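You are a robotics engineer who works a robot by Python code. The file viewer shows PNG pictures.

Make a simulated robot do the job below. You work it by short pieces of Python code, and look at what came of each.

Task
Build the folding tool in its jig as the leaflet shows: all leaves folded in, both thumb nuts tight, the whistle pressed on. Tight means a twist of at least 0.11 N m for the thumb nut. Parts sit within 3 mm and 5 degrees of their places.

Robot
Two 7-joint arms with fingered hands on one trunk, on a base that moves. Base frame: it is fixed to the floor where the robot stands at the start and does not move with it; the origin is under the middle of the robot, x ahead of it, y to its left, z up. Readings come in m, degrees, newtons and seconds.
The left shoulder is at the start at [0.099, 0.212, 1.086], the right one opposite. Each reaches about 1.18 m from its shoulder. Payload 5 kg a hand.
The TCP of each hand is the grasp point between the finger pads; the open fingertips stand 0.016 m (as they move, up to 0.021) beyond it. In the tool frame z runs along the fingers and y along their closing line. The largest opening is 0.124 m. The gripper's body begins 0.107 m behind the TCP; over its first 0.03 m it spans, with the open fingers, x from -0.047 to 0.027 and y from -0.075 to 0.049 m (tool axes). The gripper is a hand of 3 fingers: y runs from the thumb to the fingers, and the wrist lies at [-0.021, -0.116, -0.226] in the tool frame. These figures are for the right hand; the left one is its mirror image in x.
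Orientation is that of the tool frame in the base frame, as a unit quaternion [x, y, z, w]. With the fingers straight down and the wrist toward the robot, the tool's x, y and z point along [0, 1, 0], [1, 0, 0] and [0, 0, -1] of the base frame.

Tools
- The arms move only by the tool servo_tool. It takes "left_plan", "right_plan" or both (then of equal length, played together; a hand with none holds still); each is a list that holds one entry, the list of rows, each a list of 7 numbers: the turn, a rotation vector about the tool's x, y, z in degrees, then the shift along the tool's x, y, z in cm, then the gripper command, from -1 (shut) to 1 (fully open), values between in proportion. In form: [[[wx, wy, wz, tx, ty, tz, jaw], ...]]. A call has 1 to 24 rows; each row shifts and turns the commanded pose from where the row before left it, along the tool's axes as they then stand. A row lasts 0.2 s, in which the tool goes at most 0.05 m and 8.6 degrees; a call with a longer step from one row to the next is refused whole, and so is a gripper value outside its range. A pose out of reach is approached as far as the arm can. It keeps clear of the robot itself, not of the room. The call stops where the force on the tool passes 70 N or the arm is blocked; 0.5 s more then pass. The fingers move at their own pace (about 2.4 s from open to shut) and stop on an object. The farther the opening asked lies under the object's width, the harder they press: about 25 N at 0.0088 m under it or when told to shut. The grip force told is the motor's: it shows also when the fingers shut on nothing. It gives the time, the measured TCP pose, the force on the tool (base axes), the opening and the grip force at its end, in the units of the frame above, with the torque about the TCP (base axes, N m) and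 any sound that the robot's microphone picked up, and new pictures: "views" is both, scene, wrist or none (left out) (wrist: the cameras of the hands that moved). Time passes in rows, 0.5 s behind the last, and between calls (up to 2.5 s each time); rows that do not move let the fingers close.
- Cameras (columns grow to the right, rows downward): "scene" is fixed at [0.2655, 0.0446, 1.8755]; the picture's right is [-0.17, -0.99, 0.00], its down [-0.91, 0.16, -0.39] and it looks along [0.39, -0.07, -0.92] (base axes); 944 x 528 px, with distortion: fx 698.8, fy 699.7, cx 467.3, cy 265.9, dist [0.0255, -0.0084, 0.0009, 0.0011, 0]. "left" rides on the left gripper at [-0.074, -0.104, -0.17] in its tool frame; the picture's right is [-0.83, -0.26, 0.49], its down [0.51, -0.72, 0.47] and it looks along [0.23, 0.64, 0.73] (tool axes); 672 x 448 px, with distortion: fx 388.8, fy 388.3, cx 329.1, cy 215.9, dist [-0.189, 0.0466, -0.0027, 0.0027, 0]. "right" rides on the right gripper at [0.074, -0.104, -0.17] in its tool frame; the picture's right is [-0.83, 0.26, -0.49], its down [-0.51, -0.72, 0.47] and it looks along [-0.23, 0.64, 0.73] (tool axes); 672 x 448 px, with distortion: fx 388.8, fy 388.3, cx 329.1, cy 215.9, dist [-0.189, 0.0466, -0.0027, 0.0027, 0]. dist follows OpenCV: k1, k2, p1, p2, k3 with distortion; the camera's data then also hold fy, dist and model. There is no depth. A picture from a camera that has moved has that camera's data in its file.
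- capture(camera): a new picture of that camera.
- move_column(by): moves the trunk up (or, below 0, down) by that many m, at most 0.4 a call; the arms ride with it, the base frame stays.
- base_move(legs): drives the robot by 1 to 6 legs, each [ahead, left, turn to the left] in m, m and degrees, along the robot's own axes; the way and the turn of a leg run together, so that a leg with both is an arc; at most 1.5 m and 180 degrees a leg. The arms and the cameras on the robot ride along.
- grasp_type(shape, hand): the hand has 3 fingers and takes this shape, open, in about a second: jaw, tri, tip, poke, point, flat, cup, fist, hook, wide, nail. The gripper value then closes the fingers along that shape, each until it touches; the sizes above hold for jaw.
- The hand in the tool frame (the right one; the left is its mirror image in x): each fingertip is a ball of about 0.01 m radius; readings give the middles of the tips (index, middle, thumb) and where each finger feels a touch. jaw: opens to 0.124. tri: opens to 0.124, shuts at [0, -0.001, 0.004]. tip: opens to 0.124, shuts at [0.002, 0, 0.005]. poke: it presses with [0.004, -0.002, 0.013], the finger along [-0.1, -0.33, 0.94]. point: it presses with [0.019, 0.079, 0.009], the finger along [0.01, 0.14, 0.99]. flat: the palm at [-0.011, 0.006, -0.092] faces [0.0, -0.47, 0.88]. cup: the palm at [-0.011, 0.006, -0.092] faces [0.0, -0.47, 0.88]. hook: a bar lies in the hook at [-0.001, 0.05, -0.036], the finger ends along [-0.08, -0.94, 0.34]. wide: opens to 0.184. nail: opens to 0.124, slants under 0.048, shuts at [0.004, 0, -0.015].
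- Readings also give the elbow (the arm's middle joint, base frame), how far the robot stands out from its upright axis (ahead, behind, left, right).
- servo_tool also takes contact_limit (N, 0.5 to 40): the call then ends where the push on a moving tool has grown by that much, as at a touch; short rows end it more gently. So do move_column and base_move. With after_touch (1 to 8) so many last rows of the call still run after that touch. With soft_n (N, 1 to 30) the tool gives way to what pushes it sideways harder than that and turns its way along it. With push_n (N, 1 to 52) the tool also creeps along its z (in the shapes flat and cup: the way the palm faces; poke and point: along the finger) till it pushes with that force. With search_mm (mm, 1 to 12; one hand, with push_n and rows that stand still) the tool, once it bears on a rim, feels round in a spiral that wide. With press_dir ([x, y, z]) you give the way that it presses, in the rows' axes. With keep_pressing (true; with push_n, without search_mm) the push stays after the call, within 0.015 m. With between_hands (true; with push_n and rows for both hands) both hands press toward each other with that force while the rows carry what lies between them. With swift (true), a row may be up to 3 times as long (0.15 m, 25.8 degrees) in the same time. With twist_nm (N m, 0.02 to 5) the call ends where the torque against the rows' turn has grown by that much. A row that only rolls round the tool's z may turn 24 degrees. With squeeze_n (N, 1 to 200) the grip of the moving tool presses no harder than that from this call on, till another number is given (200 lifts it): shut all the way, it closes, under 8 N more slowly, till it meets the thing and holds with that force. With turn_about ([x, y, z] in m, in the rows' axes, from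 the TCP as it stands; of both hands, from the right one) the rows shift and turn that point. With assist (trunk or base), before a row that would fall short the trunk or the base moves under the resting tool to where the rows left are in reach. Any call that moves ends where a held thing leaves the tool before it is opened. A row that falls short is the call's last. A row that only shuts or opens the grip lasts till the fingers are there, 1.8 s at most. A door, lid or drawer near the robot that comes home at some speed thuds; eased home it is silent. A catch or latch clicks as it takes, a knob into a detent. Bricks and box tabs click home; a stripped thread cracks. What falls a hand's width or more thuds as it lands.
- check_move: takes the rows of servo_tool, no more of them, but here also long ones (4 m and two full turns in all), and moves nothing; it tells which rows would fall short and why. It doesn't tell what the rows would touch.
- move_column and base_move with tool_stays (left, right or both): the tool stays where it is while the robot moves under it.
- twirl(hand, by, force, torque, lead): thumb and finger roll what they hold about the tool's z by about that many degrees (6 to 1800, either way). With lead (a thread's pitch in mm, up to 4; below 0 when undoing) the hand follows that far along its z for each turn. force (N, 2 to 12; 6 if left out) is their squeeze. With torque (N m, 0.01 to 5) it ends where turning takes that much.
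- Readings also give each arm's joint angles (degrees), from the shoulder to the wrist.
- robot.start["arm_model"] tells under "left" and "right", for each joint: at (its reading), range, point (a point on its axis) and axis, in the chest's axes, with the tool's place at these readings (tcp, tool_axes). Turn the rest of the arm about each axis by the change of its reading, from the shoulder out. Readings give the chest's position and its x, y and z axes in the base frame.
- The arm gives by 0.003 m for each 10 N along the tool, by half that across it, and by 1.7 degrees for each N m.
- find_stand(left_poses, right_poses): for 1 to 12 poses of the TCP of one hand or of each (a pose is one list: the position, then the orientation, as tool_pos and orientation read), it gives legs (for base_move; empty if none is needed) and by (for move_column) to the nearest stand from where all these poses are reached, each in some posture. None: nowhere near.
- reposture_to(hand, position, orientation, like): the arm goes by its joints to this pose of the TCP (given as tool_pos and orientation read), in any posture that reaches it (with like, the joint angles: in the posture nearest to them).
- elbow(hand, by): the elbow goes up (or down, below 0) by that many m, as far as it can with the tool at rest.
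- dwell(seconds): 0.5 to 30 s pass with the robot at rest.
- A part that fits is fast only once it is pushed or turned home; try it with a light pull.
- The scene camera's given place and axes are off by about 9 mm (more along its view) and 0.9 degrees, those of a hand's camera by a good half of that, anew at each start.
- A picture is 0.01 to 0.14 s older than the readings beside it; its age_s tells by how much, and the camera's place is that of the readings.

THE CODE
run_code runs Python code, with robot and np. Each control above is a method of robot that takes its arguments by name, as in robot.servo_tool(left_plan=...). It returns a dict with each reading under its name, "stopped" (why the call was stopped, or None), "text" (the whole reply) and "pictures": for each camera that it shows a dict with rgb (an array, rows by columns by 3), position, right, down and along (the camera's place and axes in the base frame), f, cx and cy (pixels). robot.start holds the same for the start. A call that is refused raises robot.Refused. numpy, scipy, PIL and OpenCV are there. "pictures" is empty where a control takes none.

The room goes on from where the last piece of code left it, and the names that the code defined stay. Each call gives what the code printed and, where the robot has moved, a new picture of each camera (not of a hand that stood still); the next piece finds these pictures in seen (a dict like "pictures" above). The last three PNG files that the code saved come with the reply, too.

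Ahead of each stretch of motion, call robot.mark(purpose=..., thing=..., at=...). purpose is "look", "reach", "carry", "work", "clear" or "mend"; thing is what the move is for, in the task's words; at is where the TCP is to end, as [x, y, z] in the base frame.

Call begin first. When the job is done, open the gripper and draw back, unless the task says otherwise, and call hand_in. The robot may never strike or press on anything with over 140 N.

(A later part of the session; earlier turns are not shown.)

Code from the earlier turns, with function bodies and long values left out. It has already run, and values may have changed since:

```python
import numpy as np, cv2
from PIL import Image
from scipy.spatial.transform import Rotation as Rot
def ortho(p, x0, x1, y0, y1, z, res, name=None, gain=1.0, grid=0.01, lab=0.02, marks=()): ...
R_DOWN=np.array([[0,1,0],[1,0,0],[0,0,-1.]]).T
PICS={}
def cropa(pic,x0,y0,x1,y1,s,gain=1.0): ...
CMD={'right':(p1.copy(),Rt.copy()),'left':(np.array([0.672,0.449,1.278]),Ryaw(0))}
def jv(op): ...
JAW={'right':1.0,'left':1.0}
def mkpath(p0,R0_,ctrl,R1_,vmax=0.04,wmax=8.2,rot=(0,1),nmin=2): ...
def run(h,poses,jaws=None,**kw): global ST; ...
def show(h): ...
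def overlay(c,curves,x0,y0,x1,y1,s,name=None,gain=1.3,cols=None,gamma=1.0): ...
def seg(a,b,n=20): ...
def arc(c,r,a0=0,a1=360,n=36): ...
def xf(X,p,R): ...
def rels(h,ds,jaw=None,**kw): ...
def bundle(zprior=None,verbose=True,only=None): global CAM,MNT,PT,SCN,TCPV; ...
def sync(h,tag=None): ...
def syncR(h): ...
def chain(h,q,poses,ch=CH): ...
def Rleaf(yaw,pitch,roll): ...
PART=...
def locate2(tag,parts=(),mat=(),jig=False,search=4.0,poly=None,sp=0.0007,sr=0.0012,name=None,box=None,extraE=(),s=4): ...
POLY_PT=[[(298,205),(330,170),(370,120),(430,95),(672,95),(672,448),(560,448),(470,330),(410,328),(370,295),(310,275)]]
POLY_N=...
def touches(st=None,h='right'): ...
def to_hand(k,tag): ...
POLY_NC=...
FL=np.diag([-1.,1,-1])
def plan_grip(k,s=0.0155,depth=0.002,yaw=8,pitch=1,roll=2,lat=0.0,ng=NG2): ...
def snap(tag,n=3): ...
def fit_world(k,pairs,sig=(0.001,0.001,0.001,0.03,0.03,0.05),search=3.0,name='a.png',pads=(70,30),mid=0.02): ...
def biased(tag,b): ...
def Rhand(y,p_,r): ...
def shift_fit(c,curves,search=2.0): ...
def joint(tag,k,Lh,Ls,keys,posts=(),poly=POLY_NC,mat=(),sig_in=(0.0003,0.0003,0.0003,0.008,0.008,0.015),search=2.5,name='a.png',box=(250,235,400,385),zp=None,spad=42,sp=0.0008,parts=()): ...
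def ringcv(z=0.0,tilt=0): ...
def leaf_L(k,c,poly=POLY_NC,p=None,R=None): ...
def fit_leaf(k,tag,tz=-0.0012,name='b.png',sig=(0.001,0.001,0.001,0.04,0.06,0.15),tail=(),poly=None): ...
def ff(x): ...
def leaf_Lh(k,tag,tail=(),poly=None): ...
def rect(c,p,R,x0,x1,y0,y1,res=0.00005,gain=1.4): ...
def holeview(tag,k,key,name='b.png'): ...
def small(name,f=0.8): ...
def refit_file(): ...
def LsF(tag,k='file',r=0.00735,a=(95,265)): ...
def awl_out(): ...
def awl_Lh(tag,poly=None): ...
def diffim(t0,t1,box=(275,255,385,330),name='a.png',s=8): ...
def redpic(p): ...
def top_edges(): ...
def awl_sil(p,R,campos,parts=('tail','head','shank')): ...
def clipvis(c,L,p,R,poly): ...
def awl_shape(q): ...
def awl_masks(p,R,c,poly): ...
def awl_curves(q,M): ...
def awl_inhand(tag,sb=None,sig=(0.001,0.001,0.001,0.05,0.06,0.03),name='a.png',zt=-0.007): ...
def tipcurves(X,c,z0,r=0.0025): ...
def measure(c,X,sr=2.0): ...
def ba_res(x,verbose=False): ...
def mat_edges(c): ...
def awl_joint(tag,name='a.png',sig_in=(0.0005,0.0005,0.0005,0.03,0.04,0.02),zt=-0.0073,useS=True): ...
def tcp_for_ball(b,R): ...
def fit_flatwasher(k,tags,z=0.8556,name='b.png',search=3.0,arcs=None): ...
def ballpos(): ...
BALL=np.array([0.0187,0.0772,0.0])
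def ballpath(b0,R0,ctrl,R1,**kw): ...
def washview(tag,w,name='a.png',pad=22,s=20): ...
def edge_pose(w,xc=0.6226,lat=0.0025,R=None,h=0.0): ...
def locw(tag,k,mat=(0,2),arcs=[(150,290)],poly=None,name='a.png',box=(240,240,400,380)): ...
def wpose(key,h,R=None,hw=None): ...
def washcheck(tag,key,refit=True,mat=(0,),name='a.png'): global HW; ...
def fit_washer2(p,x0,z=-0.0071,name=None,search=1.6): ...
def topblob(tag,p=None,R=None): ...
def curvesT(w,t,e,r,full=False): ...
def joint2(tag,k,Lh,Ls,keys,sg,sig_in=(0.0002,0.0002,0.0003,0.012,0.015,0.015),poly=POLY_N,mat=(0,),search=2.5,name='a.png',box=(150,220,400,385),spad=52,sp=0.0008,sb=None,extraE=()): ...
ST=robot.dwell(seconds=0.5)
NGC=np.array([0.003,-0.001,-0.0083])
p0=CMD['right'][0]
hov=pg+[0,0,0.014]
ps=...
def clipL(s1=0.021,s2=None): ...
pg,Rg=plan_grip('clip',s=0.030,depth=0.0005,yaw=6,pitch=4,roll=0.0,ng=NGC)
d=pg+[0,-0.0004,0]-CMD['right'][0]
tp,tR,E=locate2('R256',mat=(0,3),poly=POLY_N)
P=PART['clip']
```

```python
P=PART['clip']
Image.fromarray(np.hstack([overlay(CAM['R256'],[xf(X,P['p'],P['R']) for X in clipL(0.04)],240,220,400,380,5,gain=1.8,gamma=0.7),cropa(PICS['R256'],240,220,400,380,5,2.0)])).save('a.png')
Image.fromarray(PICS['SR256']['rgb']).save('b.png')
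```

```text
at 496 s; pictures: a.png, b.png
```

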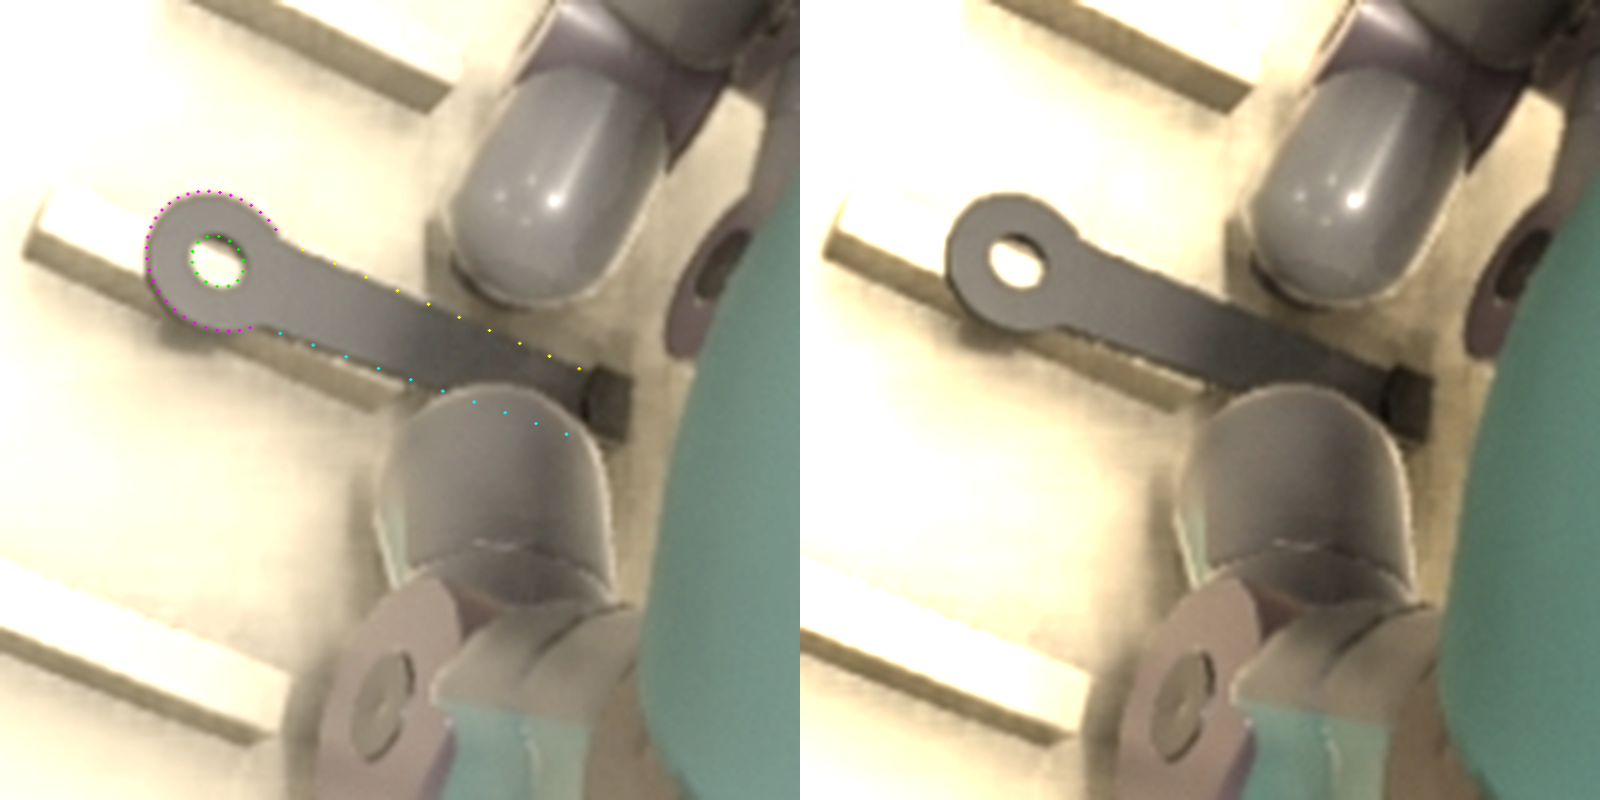

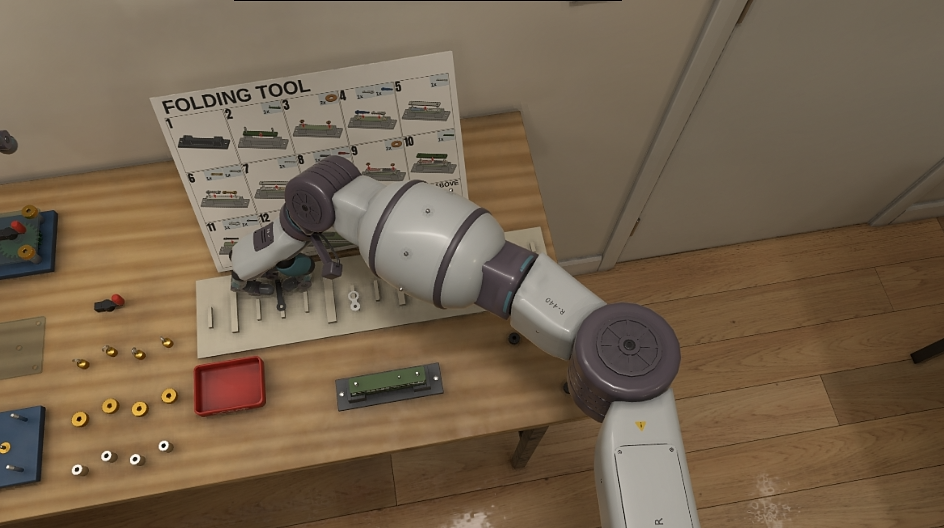

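```python
d=(0,0.0006,0.0003)
rels('right',[d,d,d,d],[JAW['right'],-1,-1,-1],squeeze_n=5)
show('right');snap('R257');print(touches())
locate2('R257',mat=(0,),poly=POLY_NC)
diffim('R256','R257',box=(240,235,390,340),s=6)
```

```text
t 498.1 right [0.7119 0.2595 0.8555] -cmd mm [-0.2 -0.8 -0.2] ypr [86.92  0.45  3.89] F [0.3, -0.3, 0.0] T [0.0, -0.02, 0.01] open 0.0003 grip 4.7
   q [114.4, 13.2, -90.5, 63.6, 112.3, -59.1, -43.7] elbow [0.435, -0.1728, 1.1208] tips [[0.0065, 0.0081, -0.0145], [-0.0137, -0.004, -0.0677], [0.0035, -0.0085, -0.0168]]
    ['left_mean force: [0.04, -0.16, -0.06]', 'right_mean force: [0.08, -0.17, -0.16]', "right joints allow a turn about the tool's z of: [190.0, -50.0]"]
[None, None, None]
edge rms px 0.09 med 0.07 n 57 used 57
R257 tcp [0.7128 0.2595 0.8554] d [ 0.86 -0.   -0.13 -0.01 -0.   -0.05]
at 498 s; pictures: scene, right, a.png
```

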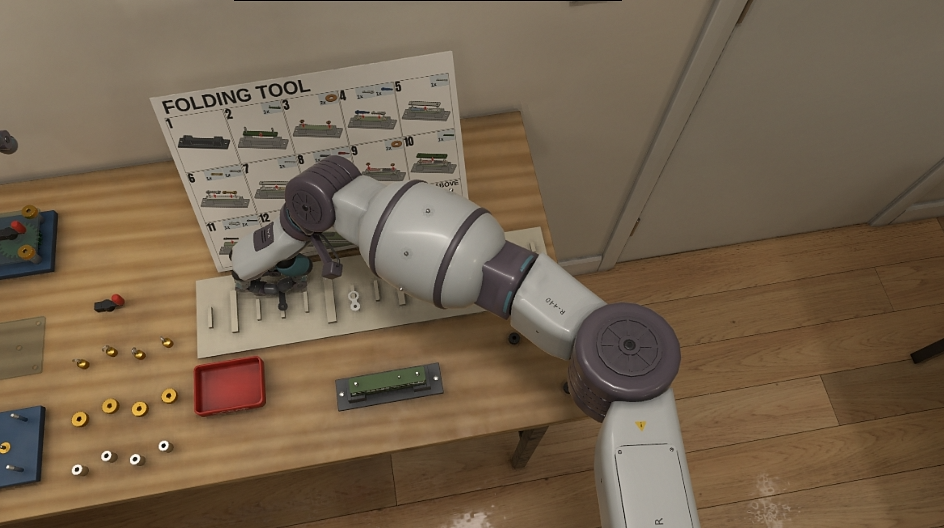

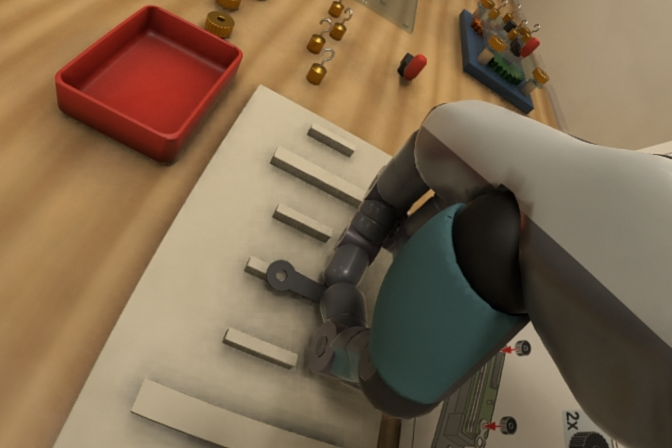

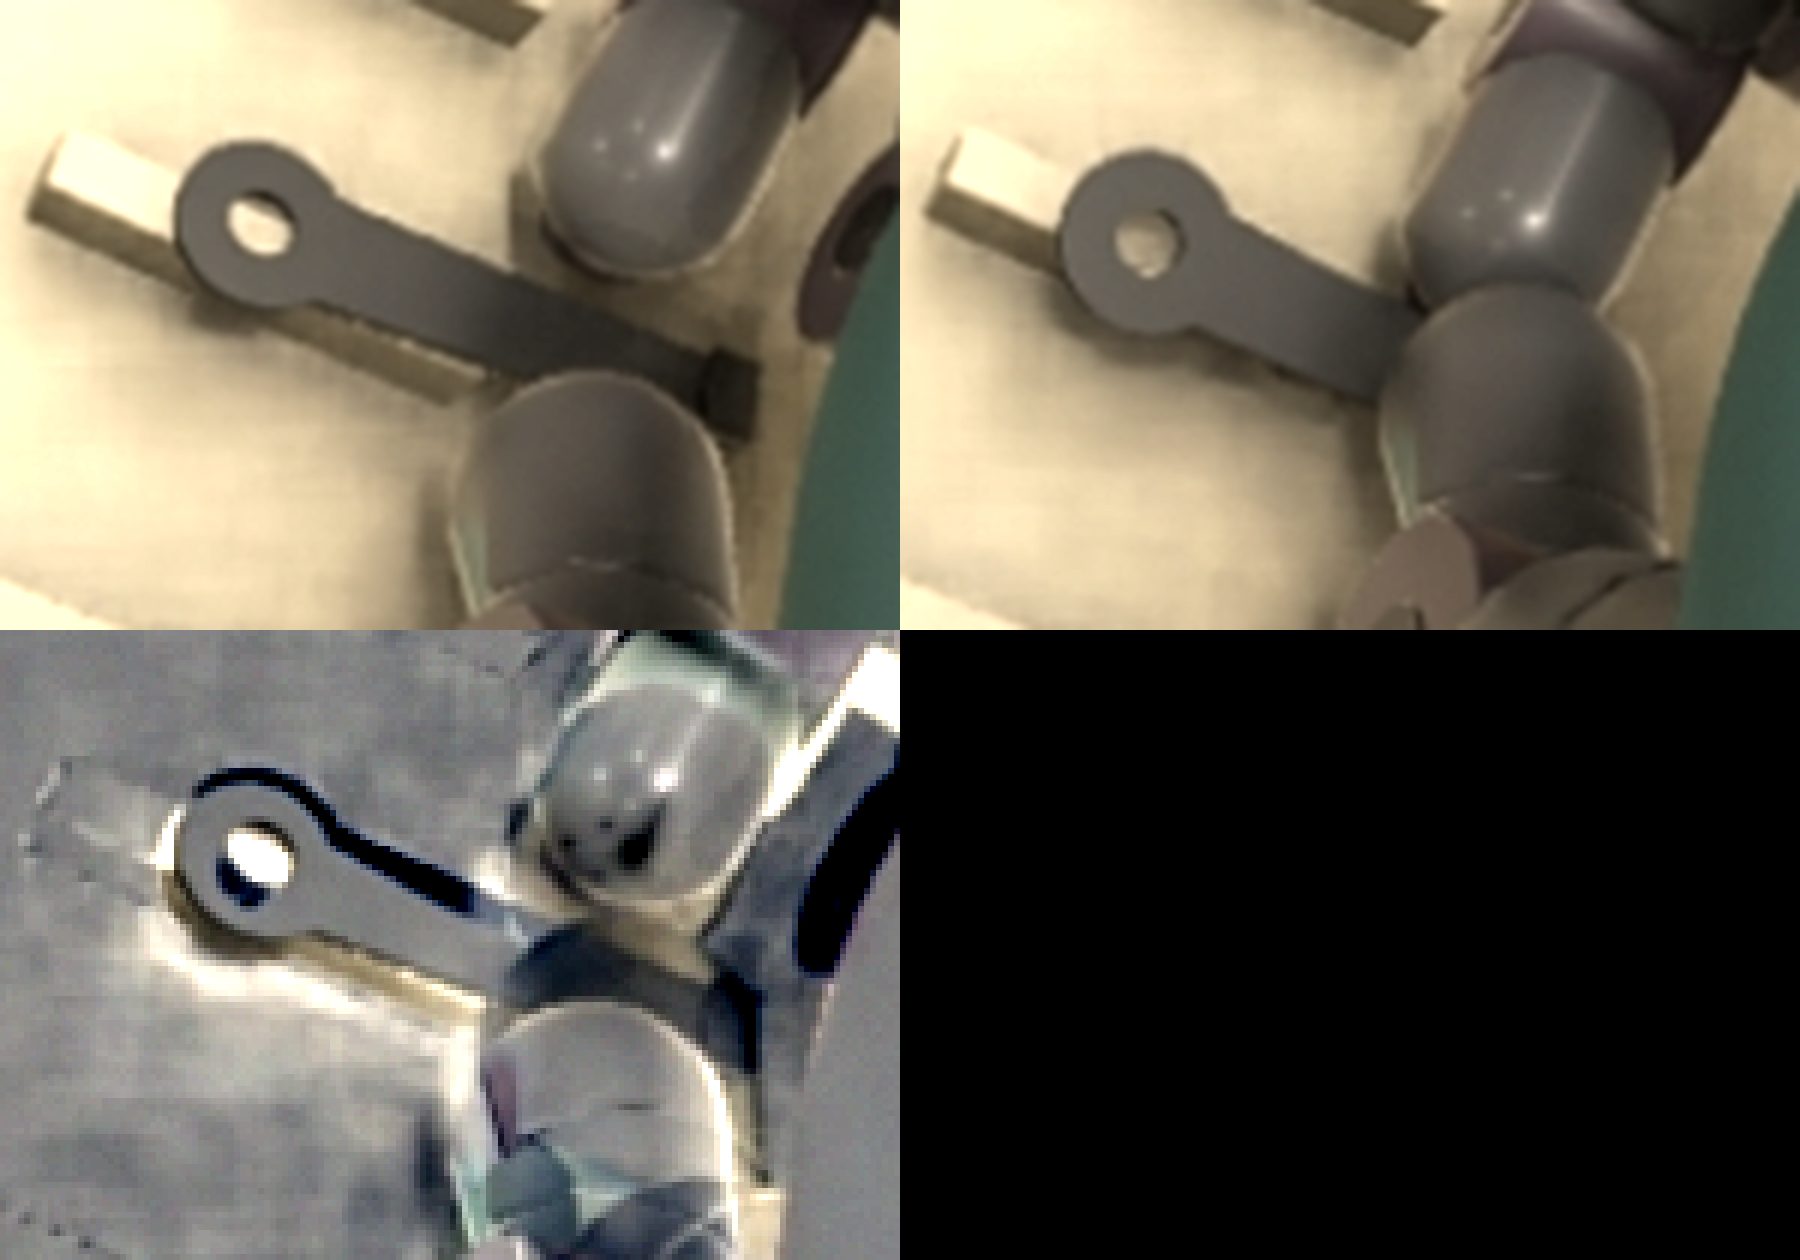

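```python
print(ST['text'])
P=PART['clip'];P_save=dict(P)
L=[arc([0,0,0],0.0074,50,310,30),seg([0.008,-0.0047,-0.0003],[0.021,-0.0043,-0.0003],10),seg([0.008,0.0047,0],[0.021,0.0043,0],10),arc([0,0,-0.0003],0.0027,0,360,14)]
fit_world('clip',[('R257',L),(biased('SR257',(0,0)),L[:3])],sig=(0.002,0.002,0.002,0.1,0.1,0.4),search=4,pads=(50,25),mid=0.012)
to_hand('clip','R257');print(P['tp'],np.round(Rot.from_matrix(FL@P['tR']).as_euler('ZYX',degrees=True),2))
print(xf([[0.03,0.004,0],[0.03,-0.004,0]],P['tp'],P['tR'])*1000)
```

```text
t: 498.1
left_tool_pos: [0.6702, 0.4499, 1.2798]
left_orientation: [0.707, 0.707, -0.001, 0.0]
left_contact_force: [0.3, -0.6, 0.2]
left_mean force: [0.04, -0.16, -0.06]
left_ft_torque: [0.02, 0.02, 0.0]
left_opening: 0.1238
left_gripper_force: 0.0
left_shape: jaw
left_fingertips: [[-0.0089, 0.0707, 0.0047], [0.0155, 0.0717, 0.0049], [-0.0003, -0.0722, 0.0017]]
left_joint angles: [110.5, 38.6, -25.7, 92.3, 51.7, -115.4, 23.9]
left_elbow: [0.3483, 0.6077, 1.1366]
right_tool_pos: [0.7119, 0.2595, 0.8555]
right_orientation: [0.027, 0.999, -0.003, -0.034]
right_contact_force: [0.3, -0.3, 0.0]
right_mean force: [0.08, -0.17, -0.16]
right_ft_torque: [0.0, -0.02, 0.01]
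right_opening: 0.0003
right_gripper_force: 4.7
right_shape: nail
right_fingertips: [[0.0065, 0.0081, -0.0145], [-0.0137, -0.004, -0.0677], [0.0035, -0.0085, -0.0168]]
right_joint angles: [114.4, 13.2, -90.5, 63.6, 112.3, -59.1, -43.7]
right_elbow: [0.435, -0.1728, 1.1208]
right joints allow a turn about the tool's z of: [190.0, -50.0]
trunk travel left (down, up): [-0.373, 0.191]
robot x, y, heading: [-0.1164, 0.1124, 0.0]
stands out: [0.927, 0.279, 0.592, 0.367]
chest position: [-0.0513, 0.1115, 1.1885]
chest axes: [[0.8539, 0.0001, -0.5204], [-0.0001, 1.0, 0.0], [0.5204, 0.0, 0.8539]]
edge rms px 0.21 med 0.15 n 114 used 111
clip [0.6789 0.2561 0.866 ] ypr [-0.83  0.51 13.49]
[ 0.0342 -0.0054 -0.0083] [ 2.3  -3.39 13.79]
[[  4.5194  -0.2873 -11.0292]
 [  4.0945  -8.0458  -9.1251]]
at 498 s; pictures: a.png
```

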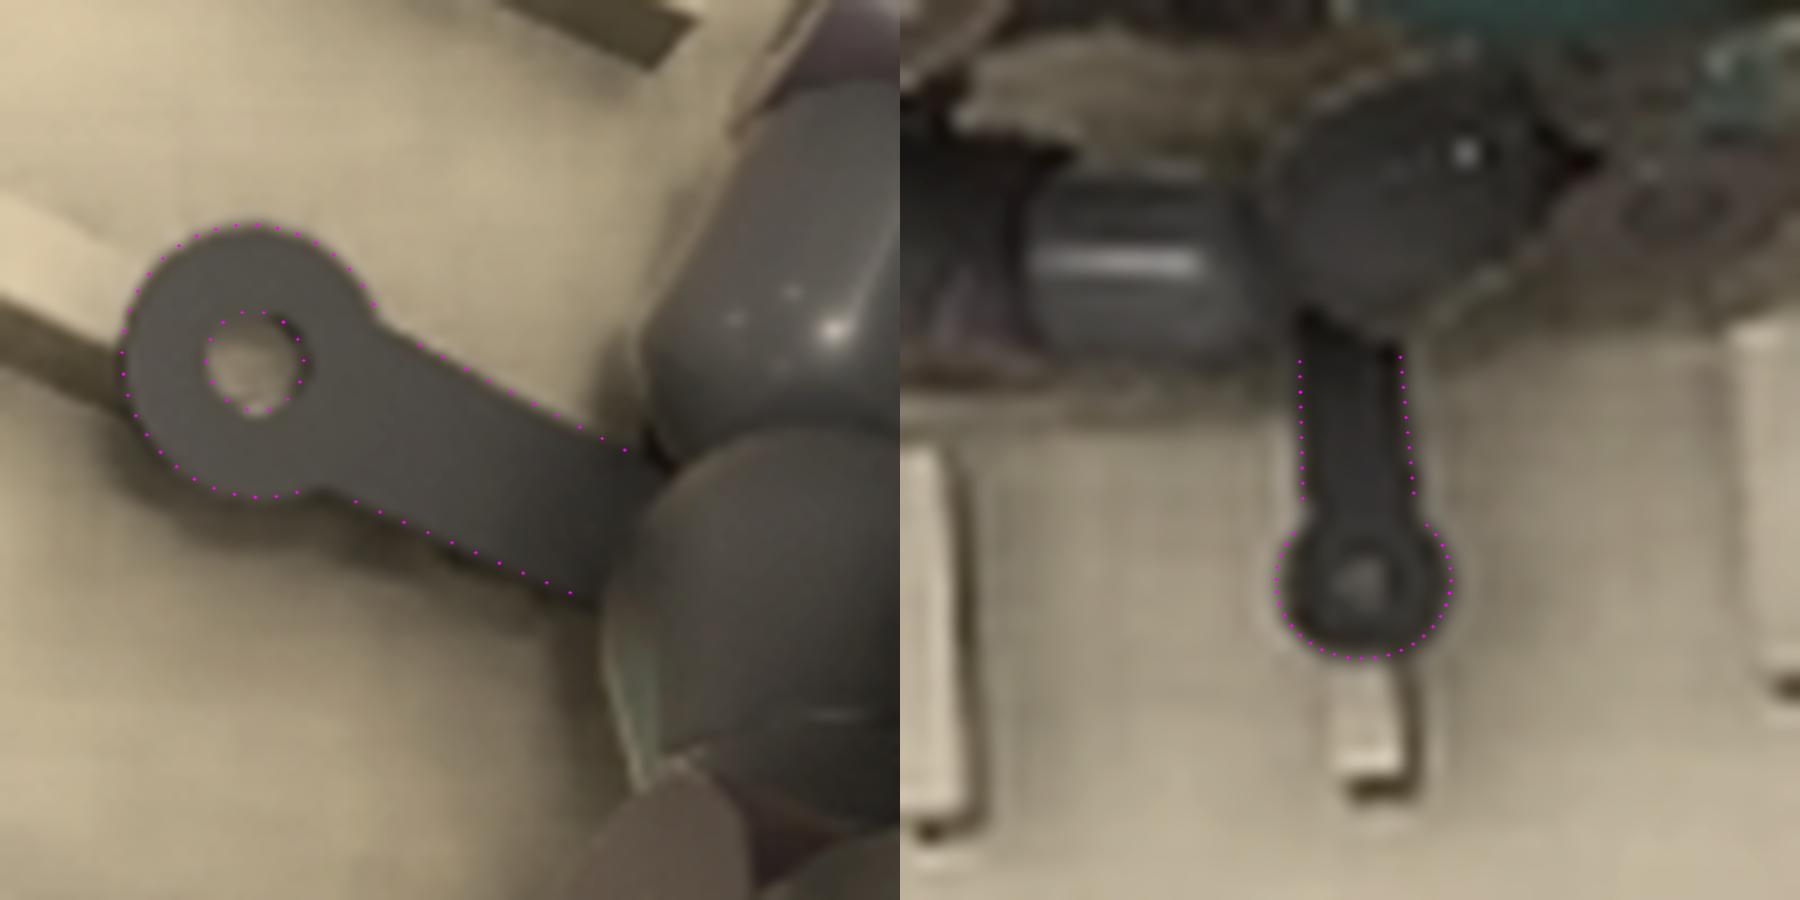

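```python
robot.mark(purpose='mend',thing='clip',at=[0.682,0.257,0.8556])
sync('right')
d=(0,-0.0008,0)
rels('right',[(0,0,0),(0,-0.0004,0),d,d],[jv(0.004),jv(0.009),jv(0.015),jv(0.015)])
show('right');snap('R258')
locate2('R258',mat=(0,),poly=POLY_NC)
P=PART['clip'];P['p']=np.array([0.6790,0.2562,0.8644]);P['R']=Rleaf(0,0,0)
fit_world('clip',[('R258',clipL(0.035,0.021)),(biased('SR258',(0,0)),clipL(0.021)[:3])],sig=(0.002,0.002,0.0005,0.1,0.02,0.05),search=4,pads=(70,30),mid=0.012)
```

```text
t 499.8 right [0.7124 0.2584 0.8579] -cmd mm [ 0.5 -0.3  2.4] ypr [86.92  0.33  3.89] F [0.6, -0.3, -0.3] T [-0.01, 0.03, 0.02] open 0.0138 grip 0.1
   q [114.5, 13.2, -90.4, 63.6, 112.3, -59.1, -43.7] elbow [0.4387, -0.1759, 1.124] tips [[0.0048, 0.0168, -0.0135], [-0.0127, -0.0042, -0.0571], [0.0025, -0.0171, -0.0173]]
    ["right joints allow a turn about the tool's z of: [190.0, -50.0]"]
edge rms px 0.09 med 0.05 n 58 used 58
R258 tcp [0.713  0.2584 0.8578] d [ 0.63 -0.   -0.09 -0.01 -0.   -0.05]
edge rms px 0.30 med 0.38 n 114 used 68
clip [0.6787 0.2528 0.8646] ypr [-7.59 -0.19 -3.26]
at 500 s; pictures: scene, right, a.png
```

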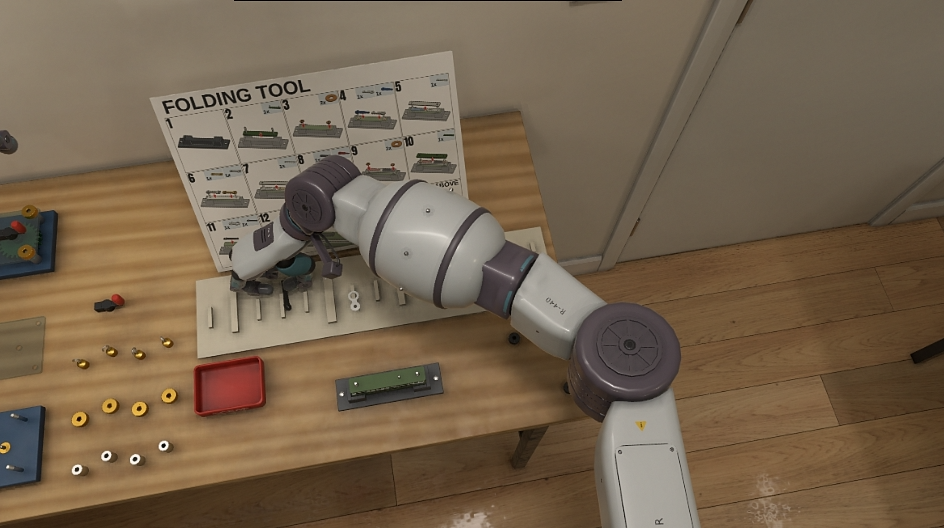

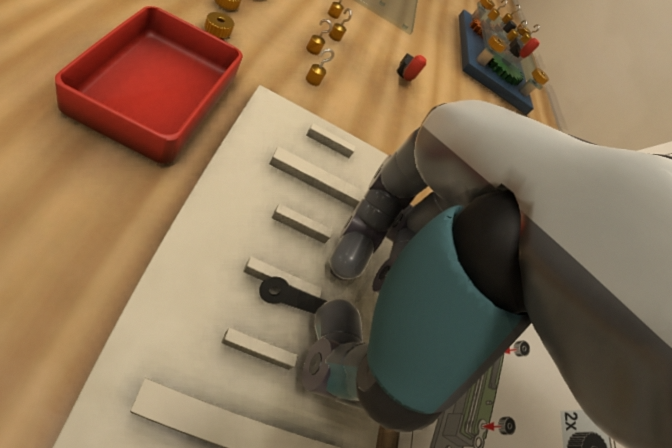

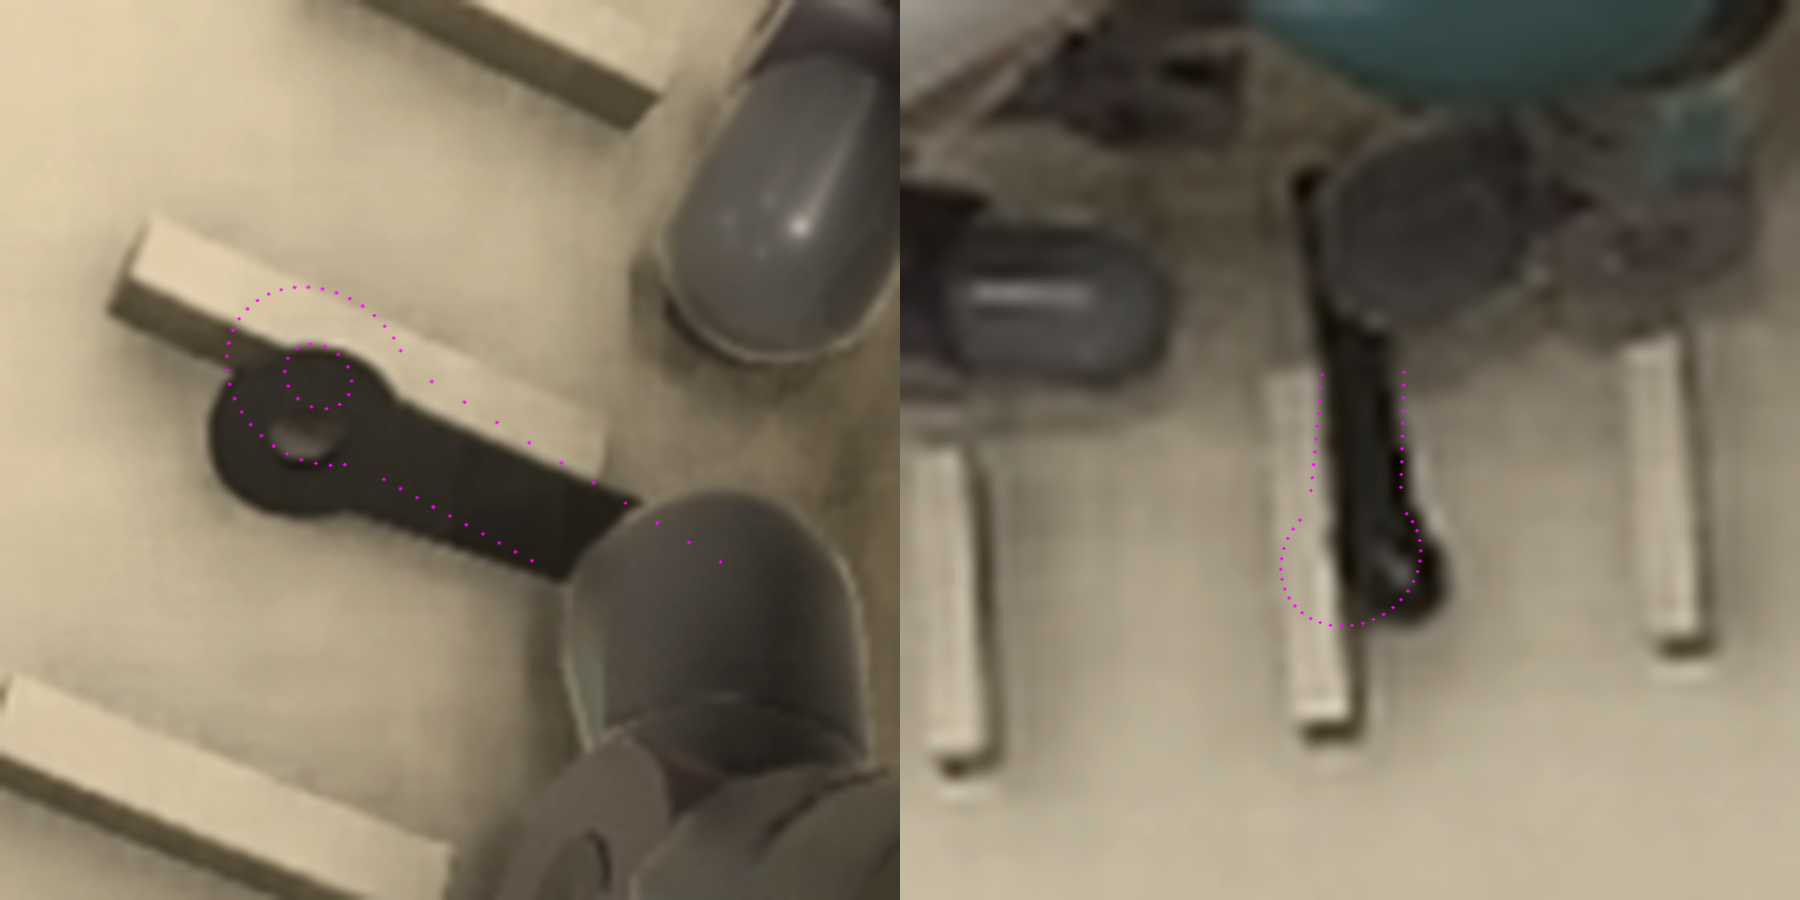

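```python
P=PART['clip'];P['p']=np.array([0.6795,0.2485,0.8602]);P['R']=Rleaf(0.07,0.02,0.7)
Lh=[arc([0,0,0],0.0074,50,310,30),seg([0.008,-0.0047,-0.0002],[0.022,-0.0043,-0.0002],10),seg([0.008,0.0047,0],[0.026,0.0041,0],10),arc([0,0,0],0.0027,0,360,14)]
Ls=[arc([0,0,0],0.0074,150,310,20),seg([0.008,-0.0047,0],[0.024,-0.0043,0],10),seg([0.012,0.0047,-0.001],[0.042,0.0037,-0.001],10)]
fit_world('clip',[('R258',Lh),(biased('SR258',(0,0)),Ls)],sig=(0.002,0.002,0.002,0.1,0.1,0.3),search=4,pads=(60,30),mid=0.012)
print(xf([[0,0.0074,0],[0,-0.0074,-0.001],[0.02,0.0043,-0.001],[0.02,-0.0043,-0.001],[0.044,0.0037,0],[0.044,-0.0037,-0.001]],P['p'],P['R']))
Image.fromarray(np.hstack([cropa(PICS['R258'],235,235,395,395,6,1.6),cropa(PICS['SR258'],255,265,315,325,16,1.5)])).save('b.png')
```

```text
edge rms px 0.26 med 0.20 n 104 used 98
clip [0.68   0.2503 0.8597] ypr [ 3.17 -0.97 42.35]
[[0.6796 0.2558 0.8647]
 [0.6804 0.2455 0.854 ]
 [0.6997 0.2553 0.8622]
 [0.7002 0.2489 0.8564]
 [0.7237 0.2555 0.863 ]
 [0.7241 0.2507 0.8573]]
at 500 s; pictures: a.png, b.png
```

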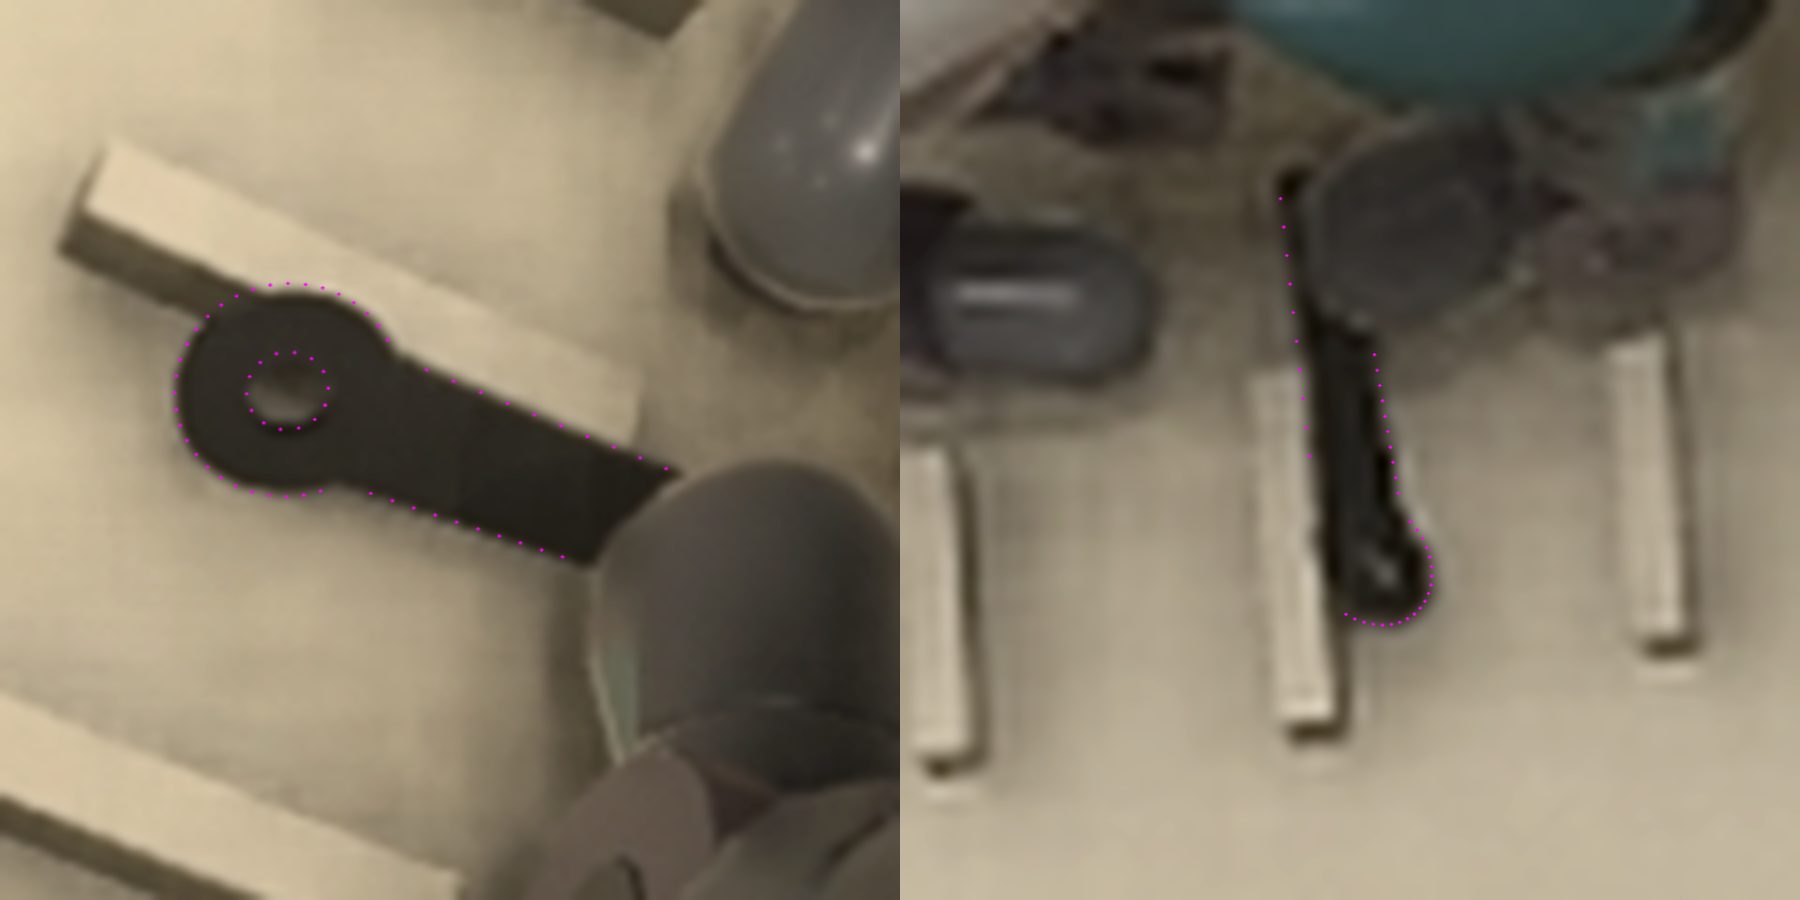

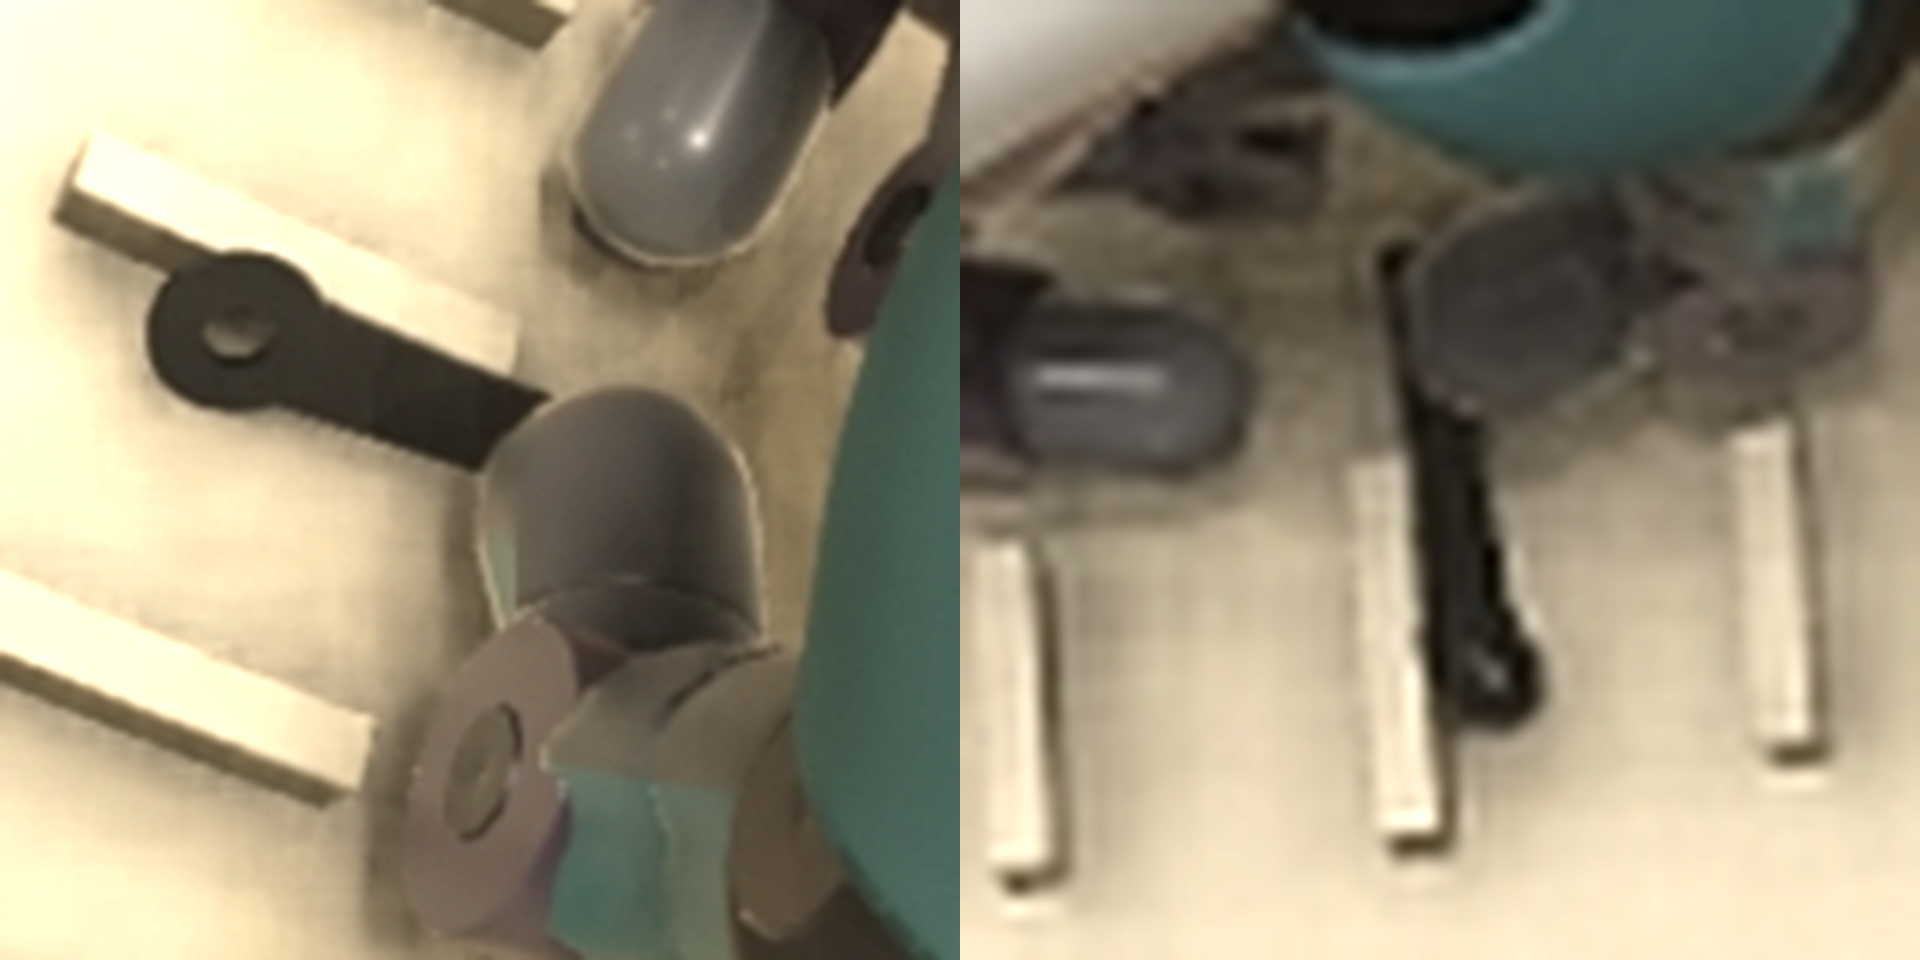

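```python
print(POLY_PT)
print(PICS['R258'].keys())
for t,p in PICS.items():
    if p.get('cam')=='right' and 'tp' in p and (p['tp'][2]<0.868) and p['tp'][0]<0.66:
        print(t,np.round(p['tp'],4),np.round(Rot.from_matrix(p['tR']@R_DOWN.T).as_euler('ZYX',degrees=True),1),np.round(p['tp']+p['tR']@BALL,4))
ortho(CAM['R258'],0.58,0.75,0.16,0.34,0.8633,0.0002,'a.png',gain=1.2)
ortho(CAM['SR258'],0.58,0.75,0.16,0.34,0.8633,0.0002,'b.png',gain=1.2);
```

```text
[[(298, 205), (330, 170), (370, 120), (430, 95), (672, 95), (672, 448), (560, 448), (470, 330), (410, 328), (370, 295), (310, 275)]]
dict_keys(['position', 'right', 'down', 'along', 'f', 'cx', 'cy', 'fy', 'dist', 'model', 'age_s', 'rgb', 'sd', 'cam', 'tp', 'tR', 'tips'])
R33 [ 0.6578 -0.1551  0.8661] [89.7 -0.2  2.9] [ 0.6396 -0.0778  0.8673]
R70 [0.591  0.1399 0.8571] [89.8 -0.3  0.1] [0.5726 0.2172 0.8576]
R72 [0.6227 0.254  0.8497] [96.9  0.3  3.2] [0.5949 0.3284 0.8504]
R73 [0.6227 0.254  0.8501] [96.9  0.3  3.2] [0.5949 0.3284 0.8508]
R74 [0.6218 0.2539 0.8602] [96.9  0.3  3.2] [0.594  0.3283 0.8609]
R105 [0.648  0.0559 0.8546] [113.9  -0.3  -7.3] [0.5998 0.119  0.8527]
R106 [0.6494 0.0554 0.8524] [113.9  -0.3  -7.3] [0.6012 0.1185 0.8505]
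R107 [0.6501 0.0572 0.8542] [114.1   3.2  -6.8] [0.6017 0.1198 0.8476]
R108 [0.6491 0.0563 0.8553] [114.2   3.1  -6.7] [0.6006 0.1189 0.8489]
R109 [0.65   0.0558 0.8546] [113.7   8.8  -6.7] [0.6024 0.1179 0.8406]
R110 [0.6508 0.0554 0.8553] [113.7   8.8  -6.7] [0.6032 0.1175 0.8413]
R111 [0.6491 0.0579 0.8621] [113.7   8.8  -6.7] [0.6015 0.12   0.8481]
R112 [0.6301 0.0667 0.8642] [97.3  8.8 -6.9] [0.602  0.1397 0.8501]
R113 [0.632  0.0629 0.8608] [97.3  8.8 -6.9] [0.6039 0.1359 0.8467]
R114 [0.6217 0.0479 0.8539] [83.8 -4.2 -1. ] [0.6114 0.1265 0.8592]
R115 [0.6207 0.0488 0.8512] [83.7 -4.1 -1. ] [0.6105 0.1274 0.8563]
R116 [0.6214 0.047  0.8495] [83.7 -4.1 -1. ] [0.6112 0.1256 0.8546]
R117 [0.5867 0.0375 0.8502] [92.1 -4.3 -1. ] [0.5652 0.1138 0.8557]
R118 [0.612  0.0398 0.849 ] [92.   2.3 -2.4] [0.5906 0.1162 0.8451]
R119 [0.6127 0.0381 0.8468] [92.   2.3 -2.4] [0.5913 0.1145 0.8429]
R120 [0.6125 0.0382 0.8473] [92.1  2.2 -2.4] [0.591  0.1146 0.8435]
R121 [0.6106 0.0374 0.8527] [92.1  2.2 -2.5] [0.5891 0.1138 0.8489]
R122 [0.6106 0.0374 0.8526] [92.1  2.2 -2.5] [0.5891 0.1138 0.8488]
R123 [0.6106 0.0374 0.8526] [92.1  2.2 -2.5] [0.5891 0.1138 0.8488]
R183 [0.5803 0.076  0.8583] [61.1 -0.1  1.8] [0.6012 0.1526 0.8591]
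R184 [0.5824 0.0757 0.8443] [61.1 -0.1  1.8] [0.6033 0.1523 0.8451]
R185 [0.5819 0.0751 0.845 ] [61.2 -1.4  4.2] [0.6027 0.1517 0.8483]
R186 [0.5814 0.076  0.8442] [61.2 -1.3  4.1] [0.6022 0.1526 0.8473]
R187 [0.5819 0.0759 0.8485] [61.2 -1.3  4.1] [0.6027 0.1525 0.8516]
R188 [0.5818 0.0755 0.8488] [61.1 -1.3  4.2] [0.6028 0.1521 0.8519]
R204 [ 0.646  -0.0607  0.8675] [50.5 -0.2  0.1] [0.6807 0.0108 0.8678]
R205 [ 0.63   -0.0593  0.8658] [50.2 -0.3 -0.1] [0.665  0.012  0.8662]
R210 [ 0.6456 -0.1043  0.8638] [90.  -0.1  0. ] [ 0.6269 -0.0271  0.864 ]
R213 [ 0.6464 -0.211   0.8633] [89.9 -0.6  0. ] [ 0.6279 -0.1338  0.8641]
R214 [ 0.6441 -0.2102  0.8631] [89.9 -0.5  0. ] [ 0.6256 -0.133   0.8637]
R216 [ 0.6241 -0.1348  0.8577] [180.    5.7   4.1] [ 0.5471 -0.1534  0.8514]
R217 [ 0.6209 -0.1325  0.8486] [180.    5.7   4.1] [ 0.5439 -0.1511  0.8423]
R218 [ 0.6226 -0.1333  0.8482] [180.    5.7   4.1] [ 0.5456 -0.1519  0.8419]
R219 [ 0.6238 -0.1338  0.8487] [180.    8.7   4.1] [ 0.5473 -0.1524  0.8384]
R220 [ 0.6214 -0.1332  0.8482] [-180.     9.9    3.9] [ 0.5451 -0.1519  0.8362]
R221 [ 0.6203 -0.1334  0.8546] [-180.    10.     3.8] [ 0.5441 -0.1521  0.8424]
R222 [ 0.6205 -0.1334  0.8543] [-180.    10.     3.8] [ 0.5443 -0.1521  0.8421]
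R227 [ 0.6259 -0.0228  0.8546] [180.    6.8   3.9] [ 0.5491 -0.0414  0.8467]
R228 [ 0.6232 -0.0245  0.8494] [180.    7.    3.9] [ 0.5464 -0.0431  0.8413]
R229 [ 0.6236 -0.0257  0.8478] [-179.9    8.7    4.2] [ 0.5471 -0.0444  0.8375]
R230 [ 0.6226 -0.0251  0.8472] [179.6  10.2   4.1] [ 0.5463 -0.0433  0.8349]
R231 [ 0.6226 -0.0251  0.8472] [179.6  10.2   4.1] [ 0.5463 -0.0433  0.8349]
R232 [ 0.6224 -0.0241  0.8479] [179.6  10.2   4.1] [ 0.5461 -0.0423  0.8356]
R233 [ 0.6208 -0.0246  0.8488] [179.7  12.2   2.7] [ 0.5451 -0.0429  0.8334]
R234 [ 0.6222 -0.0238  0.8546] [179.8  12.3   2.6] [ 0.5465 -0.0422  0.8389]
R235 [ 0.6222 -0.0239  0.8544] [179.6  12.3   2.6] [ 0.5465 -0.0421  0.8388]
R241 [0.637  0.012  0.8647] [84.5  1.5  4.2] [0.6258 0.0906 0.8641]
R242 [0.6346 0.0115 0.8512] [84.5  1.5  4.2] [0.6234 0.0901 0.8506]
R243 [0.6365 0.0147 0.8517] [84.5  1.5  4.2] [0.6253 0.0933 0.8511]
R244 [0.6372 0.0137 0.8583] [84.5  1.5  4.2] [0.626  0.0923 0.8577]
R245 [0.6371 0.0138 0.858 ] [84.5  1.5  4.2] [0.6259 0.0924 0.8574]
at 500 s; pictures: a.png, b.png
```

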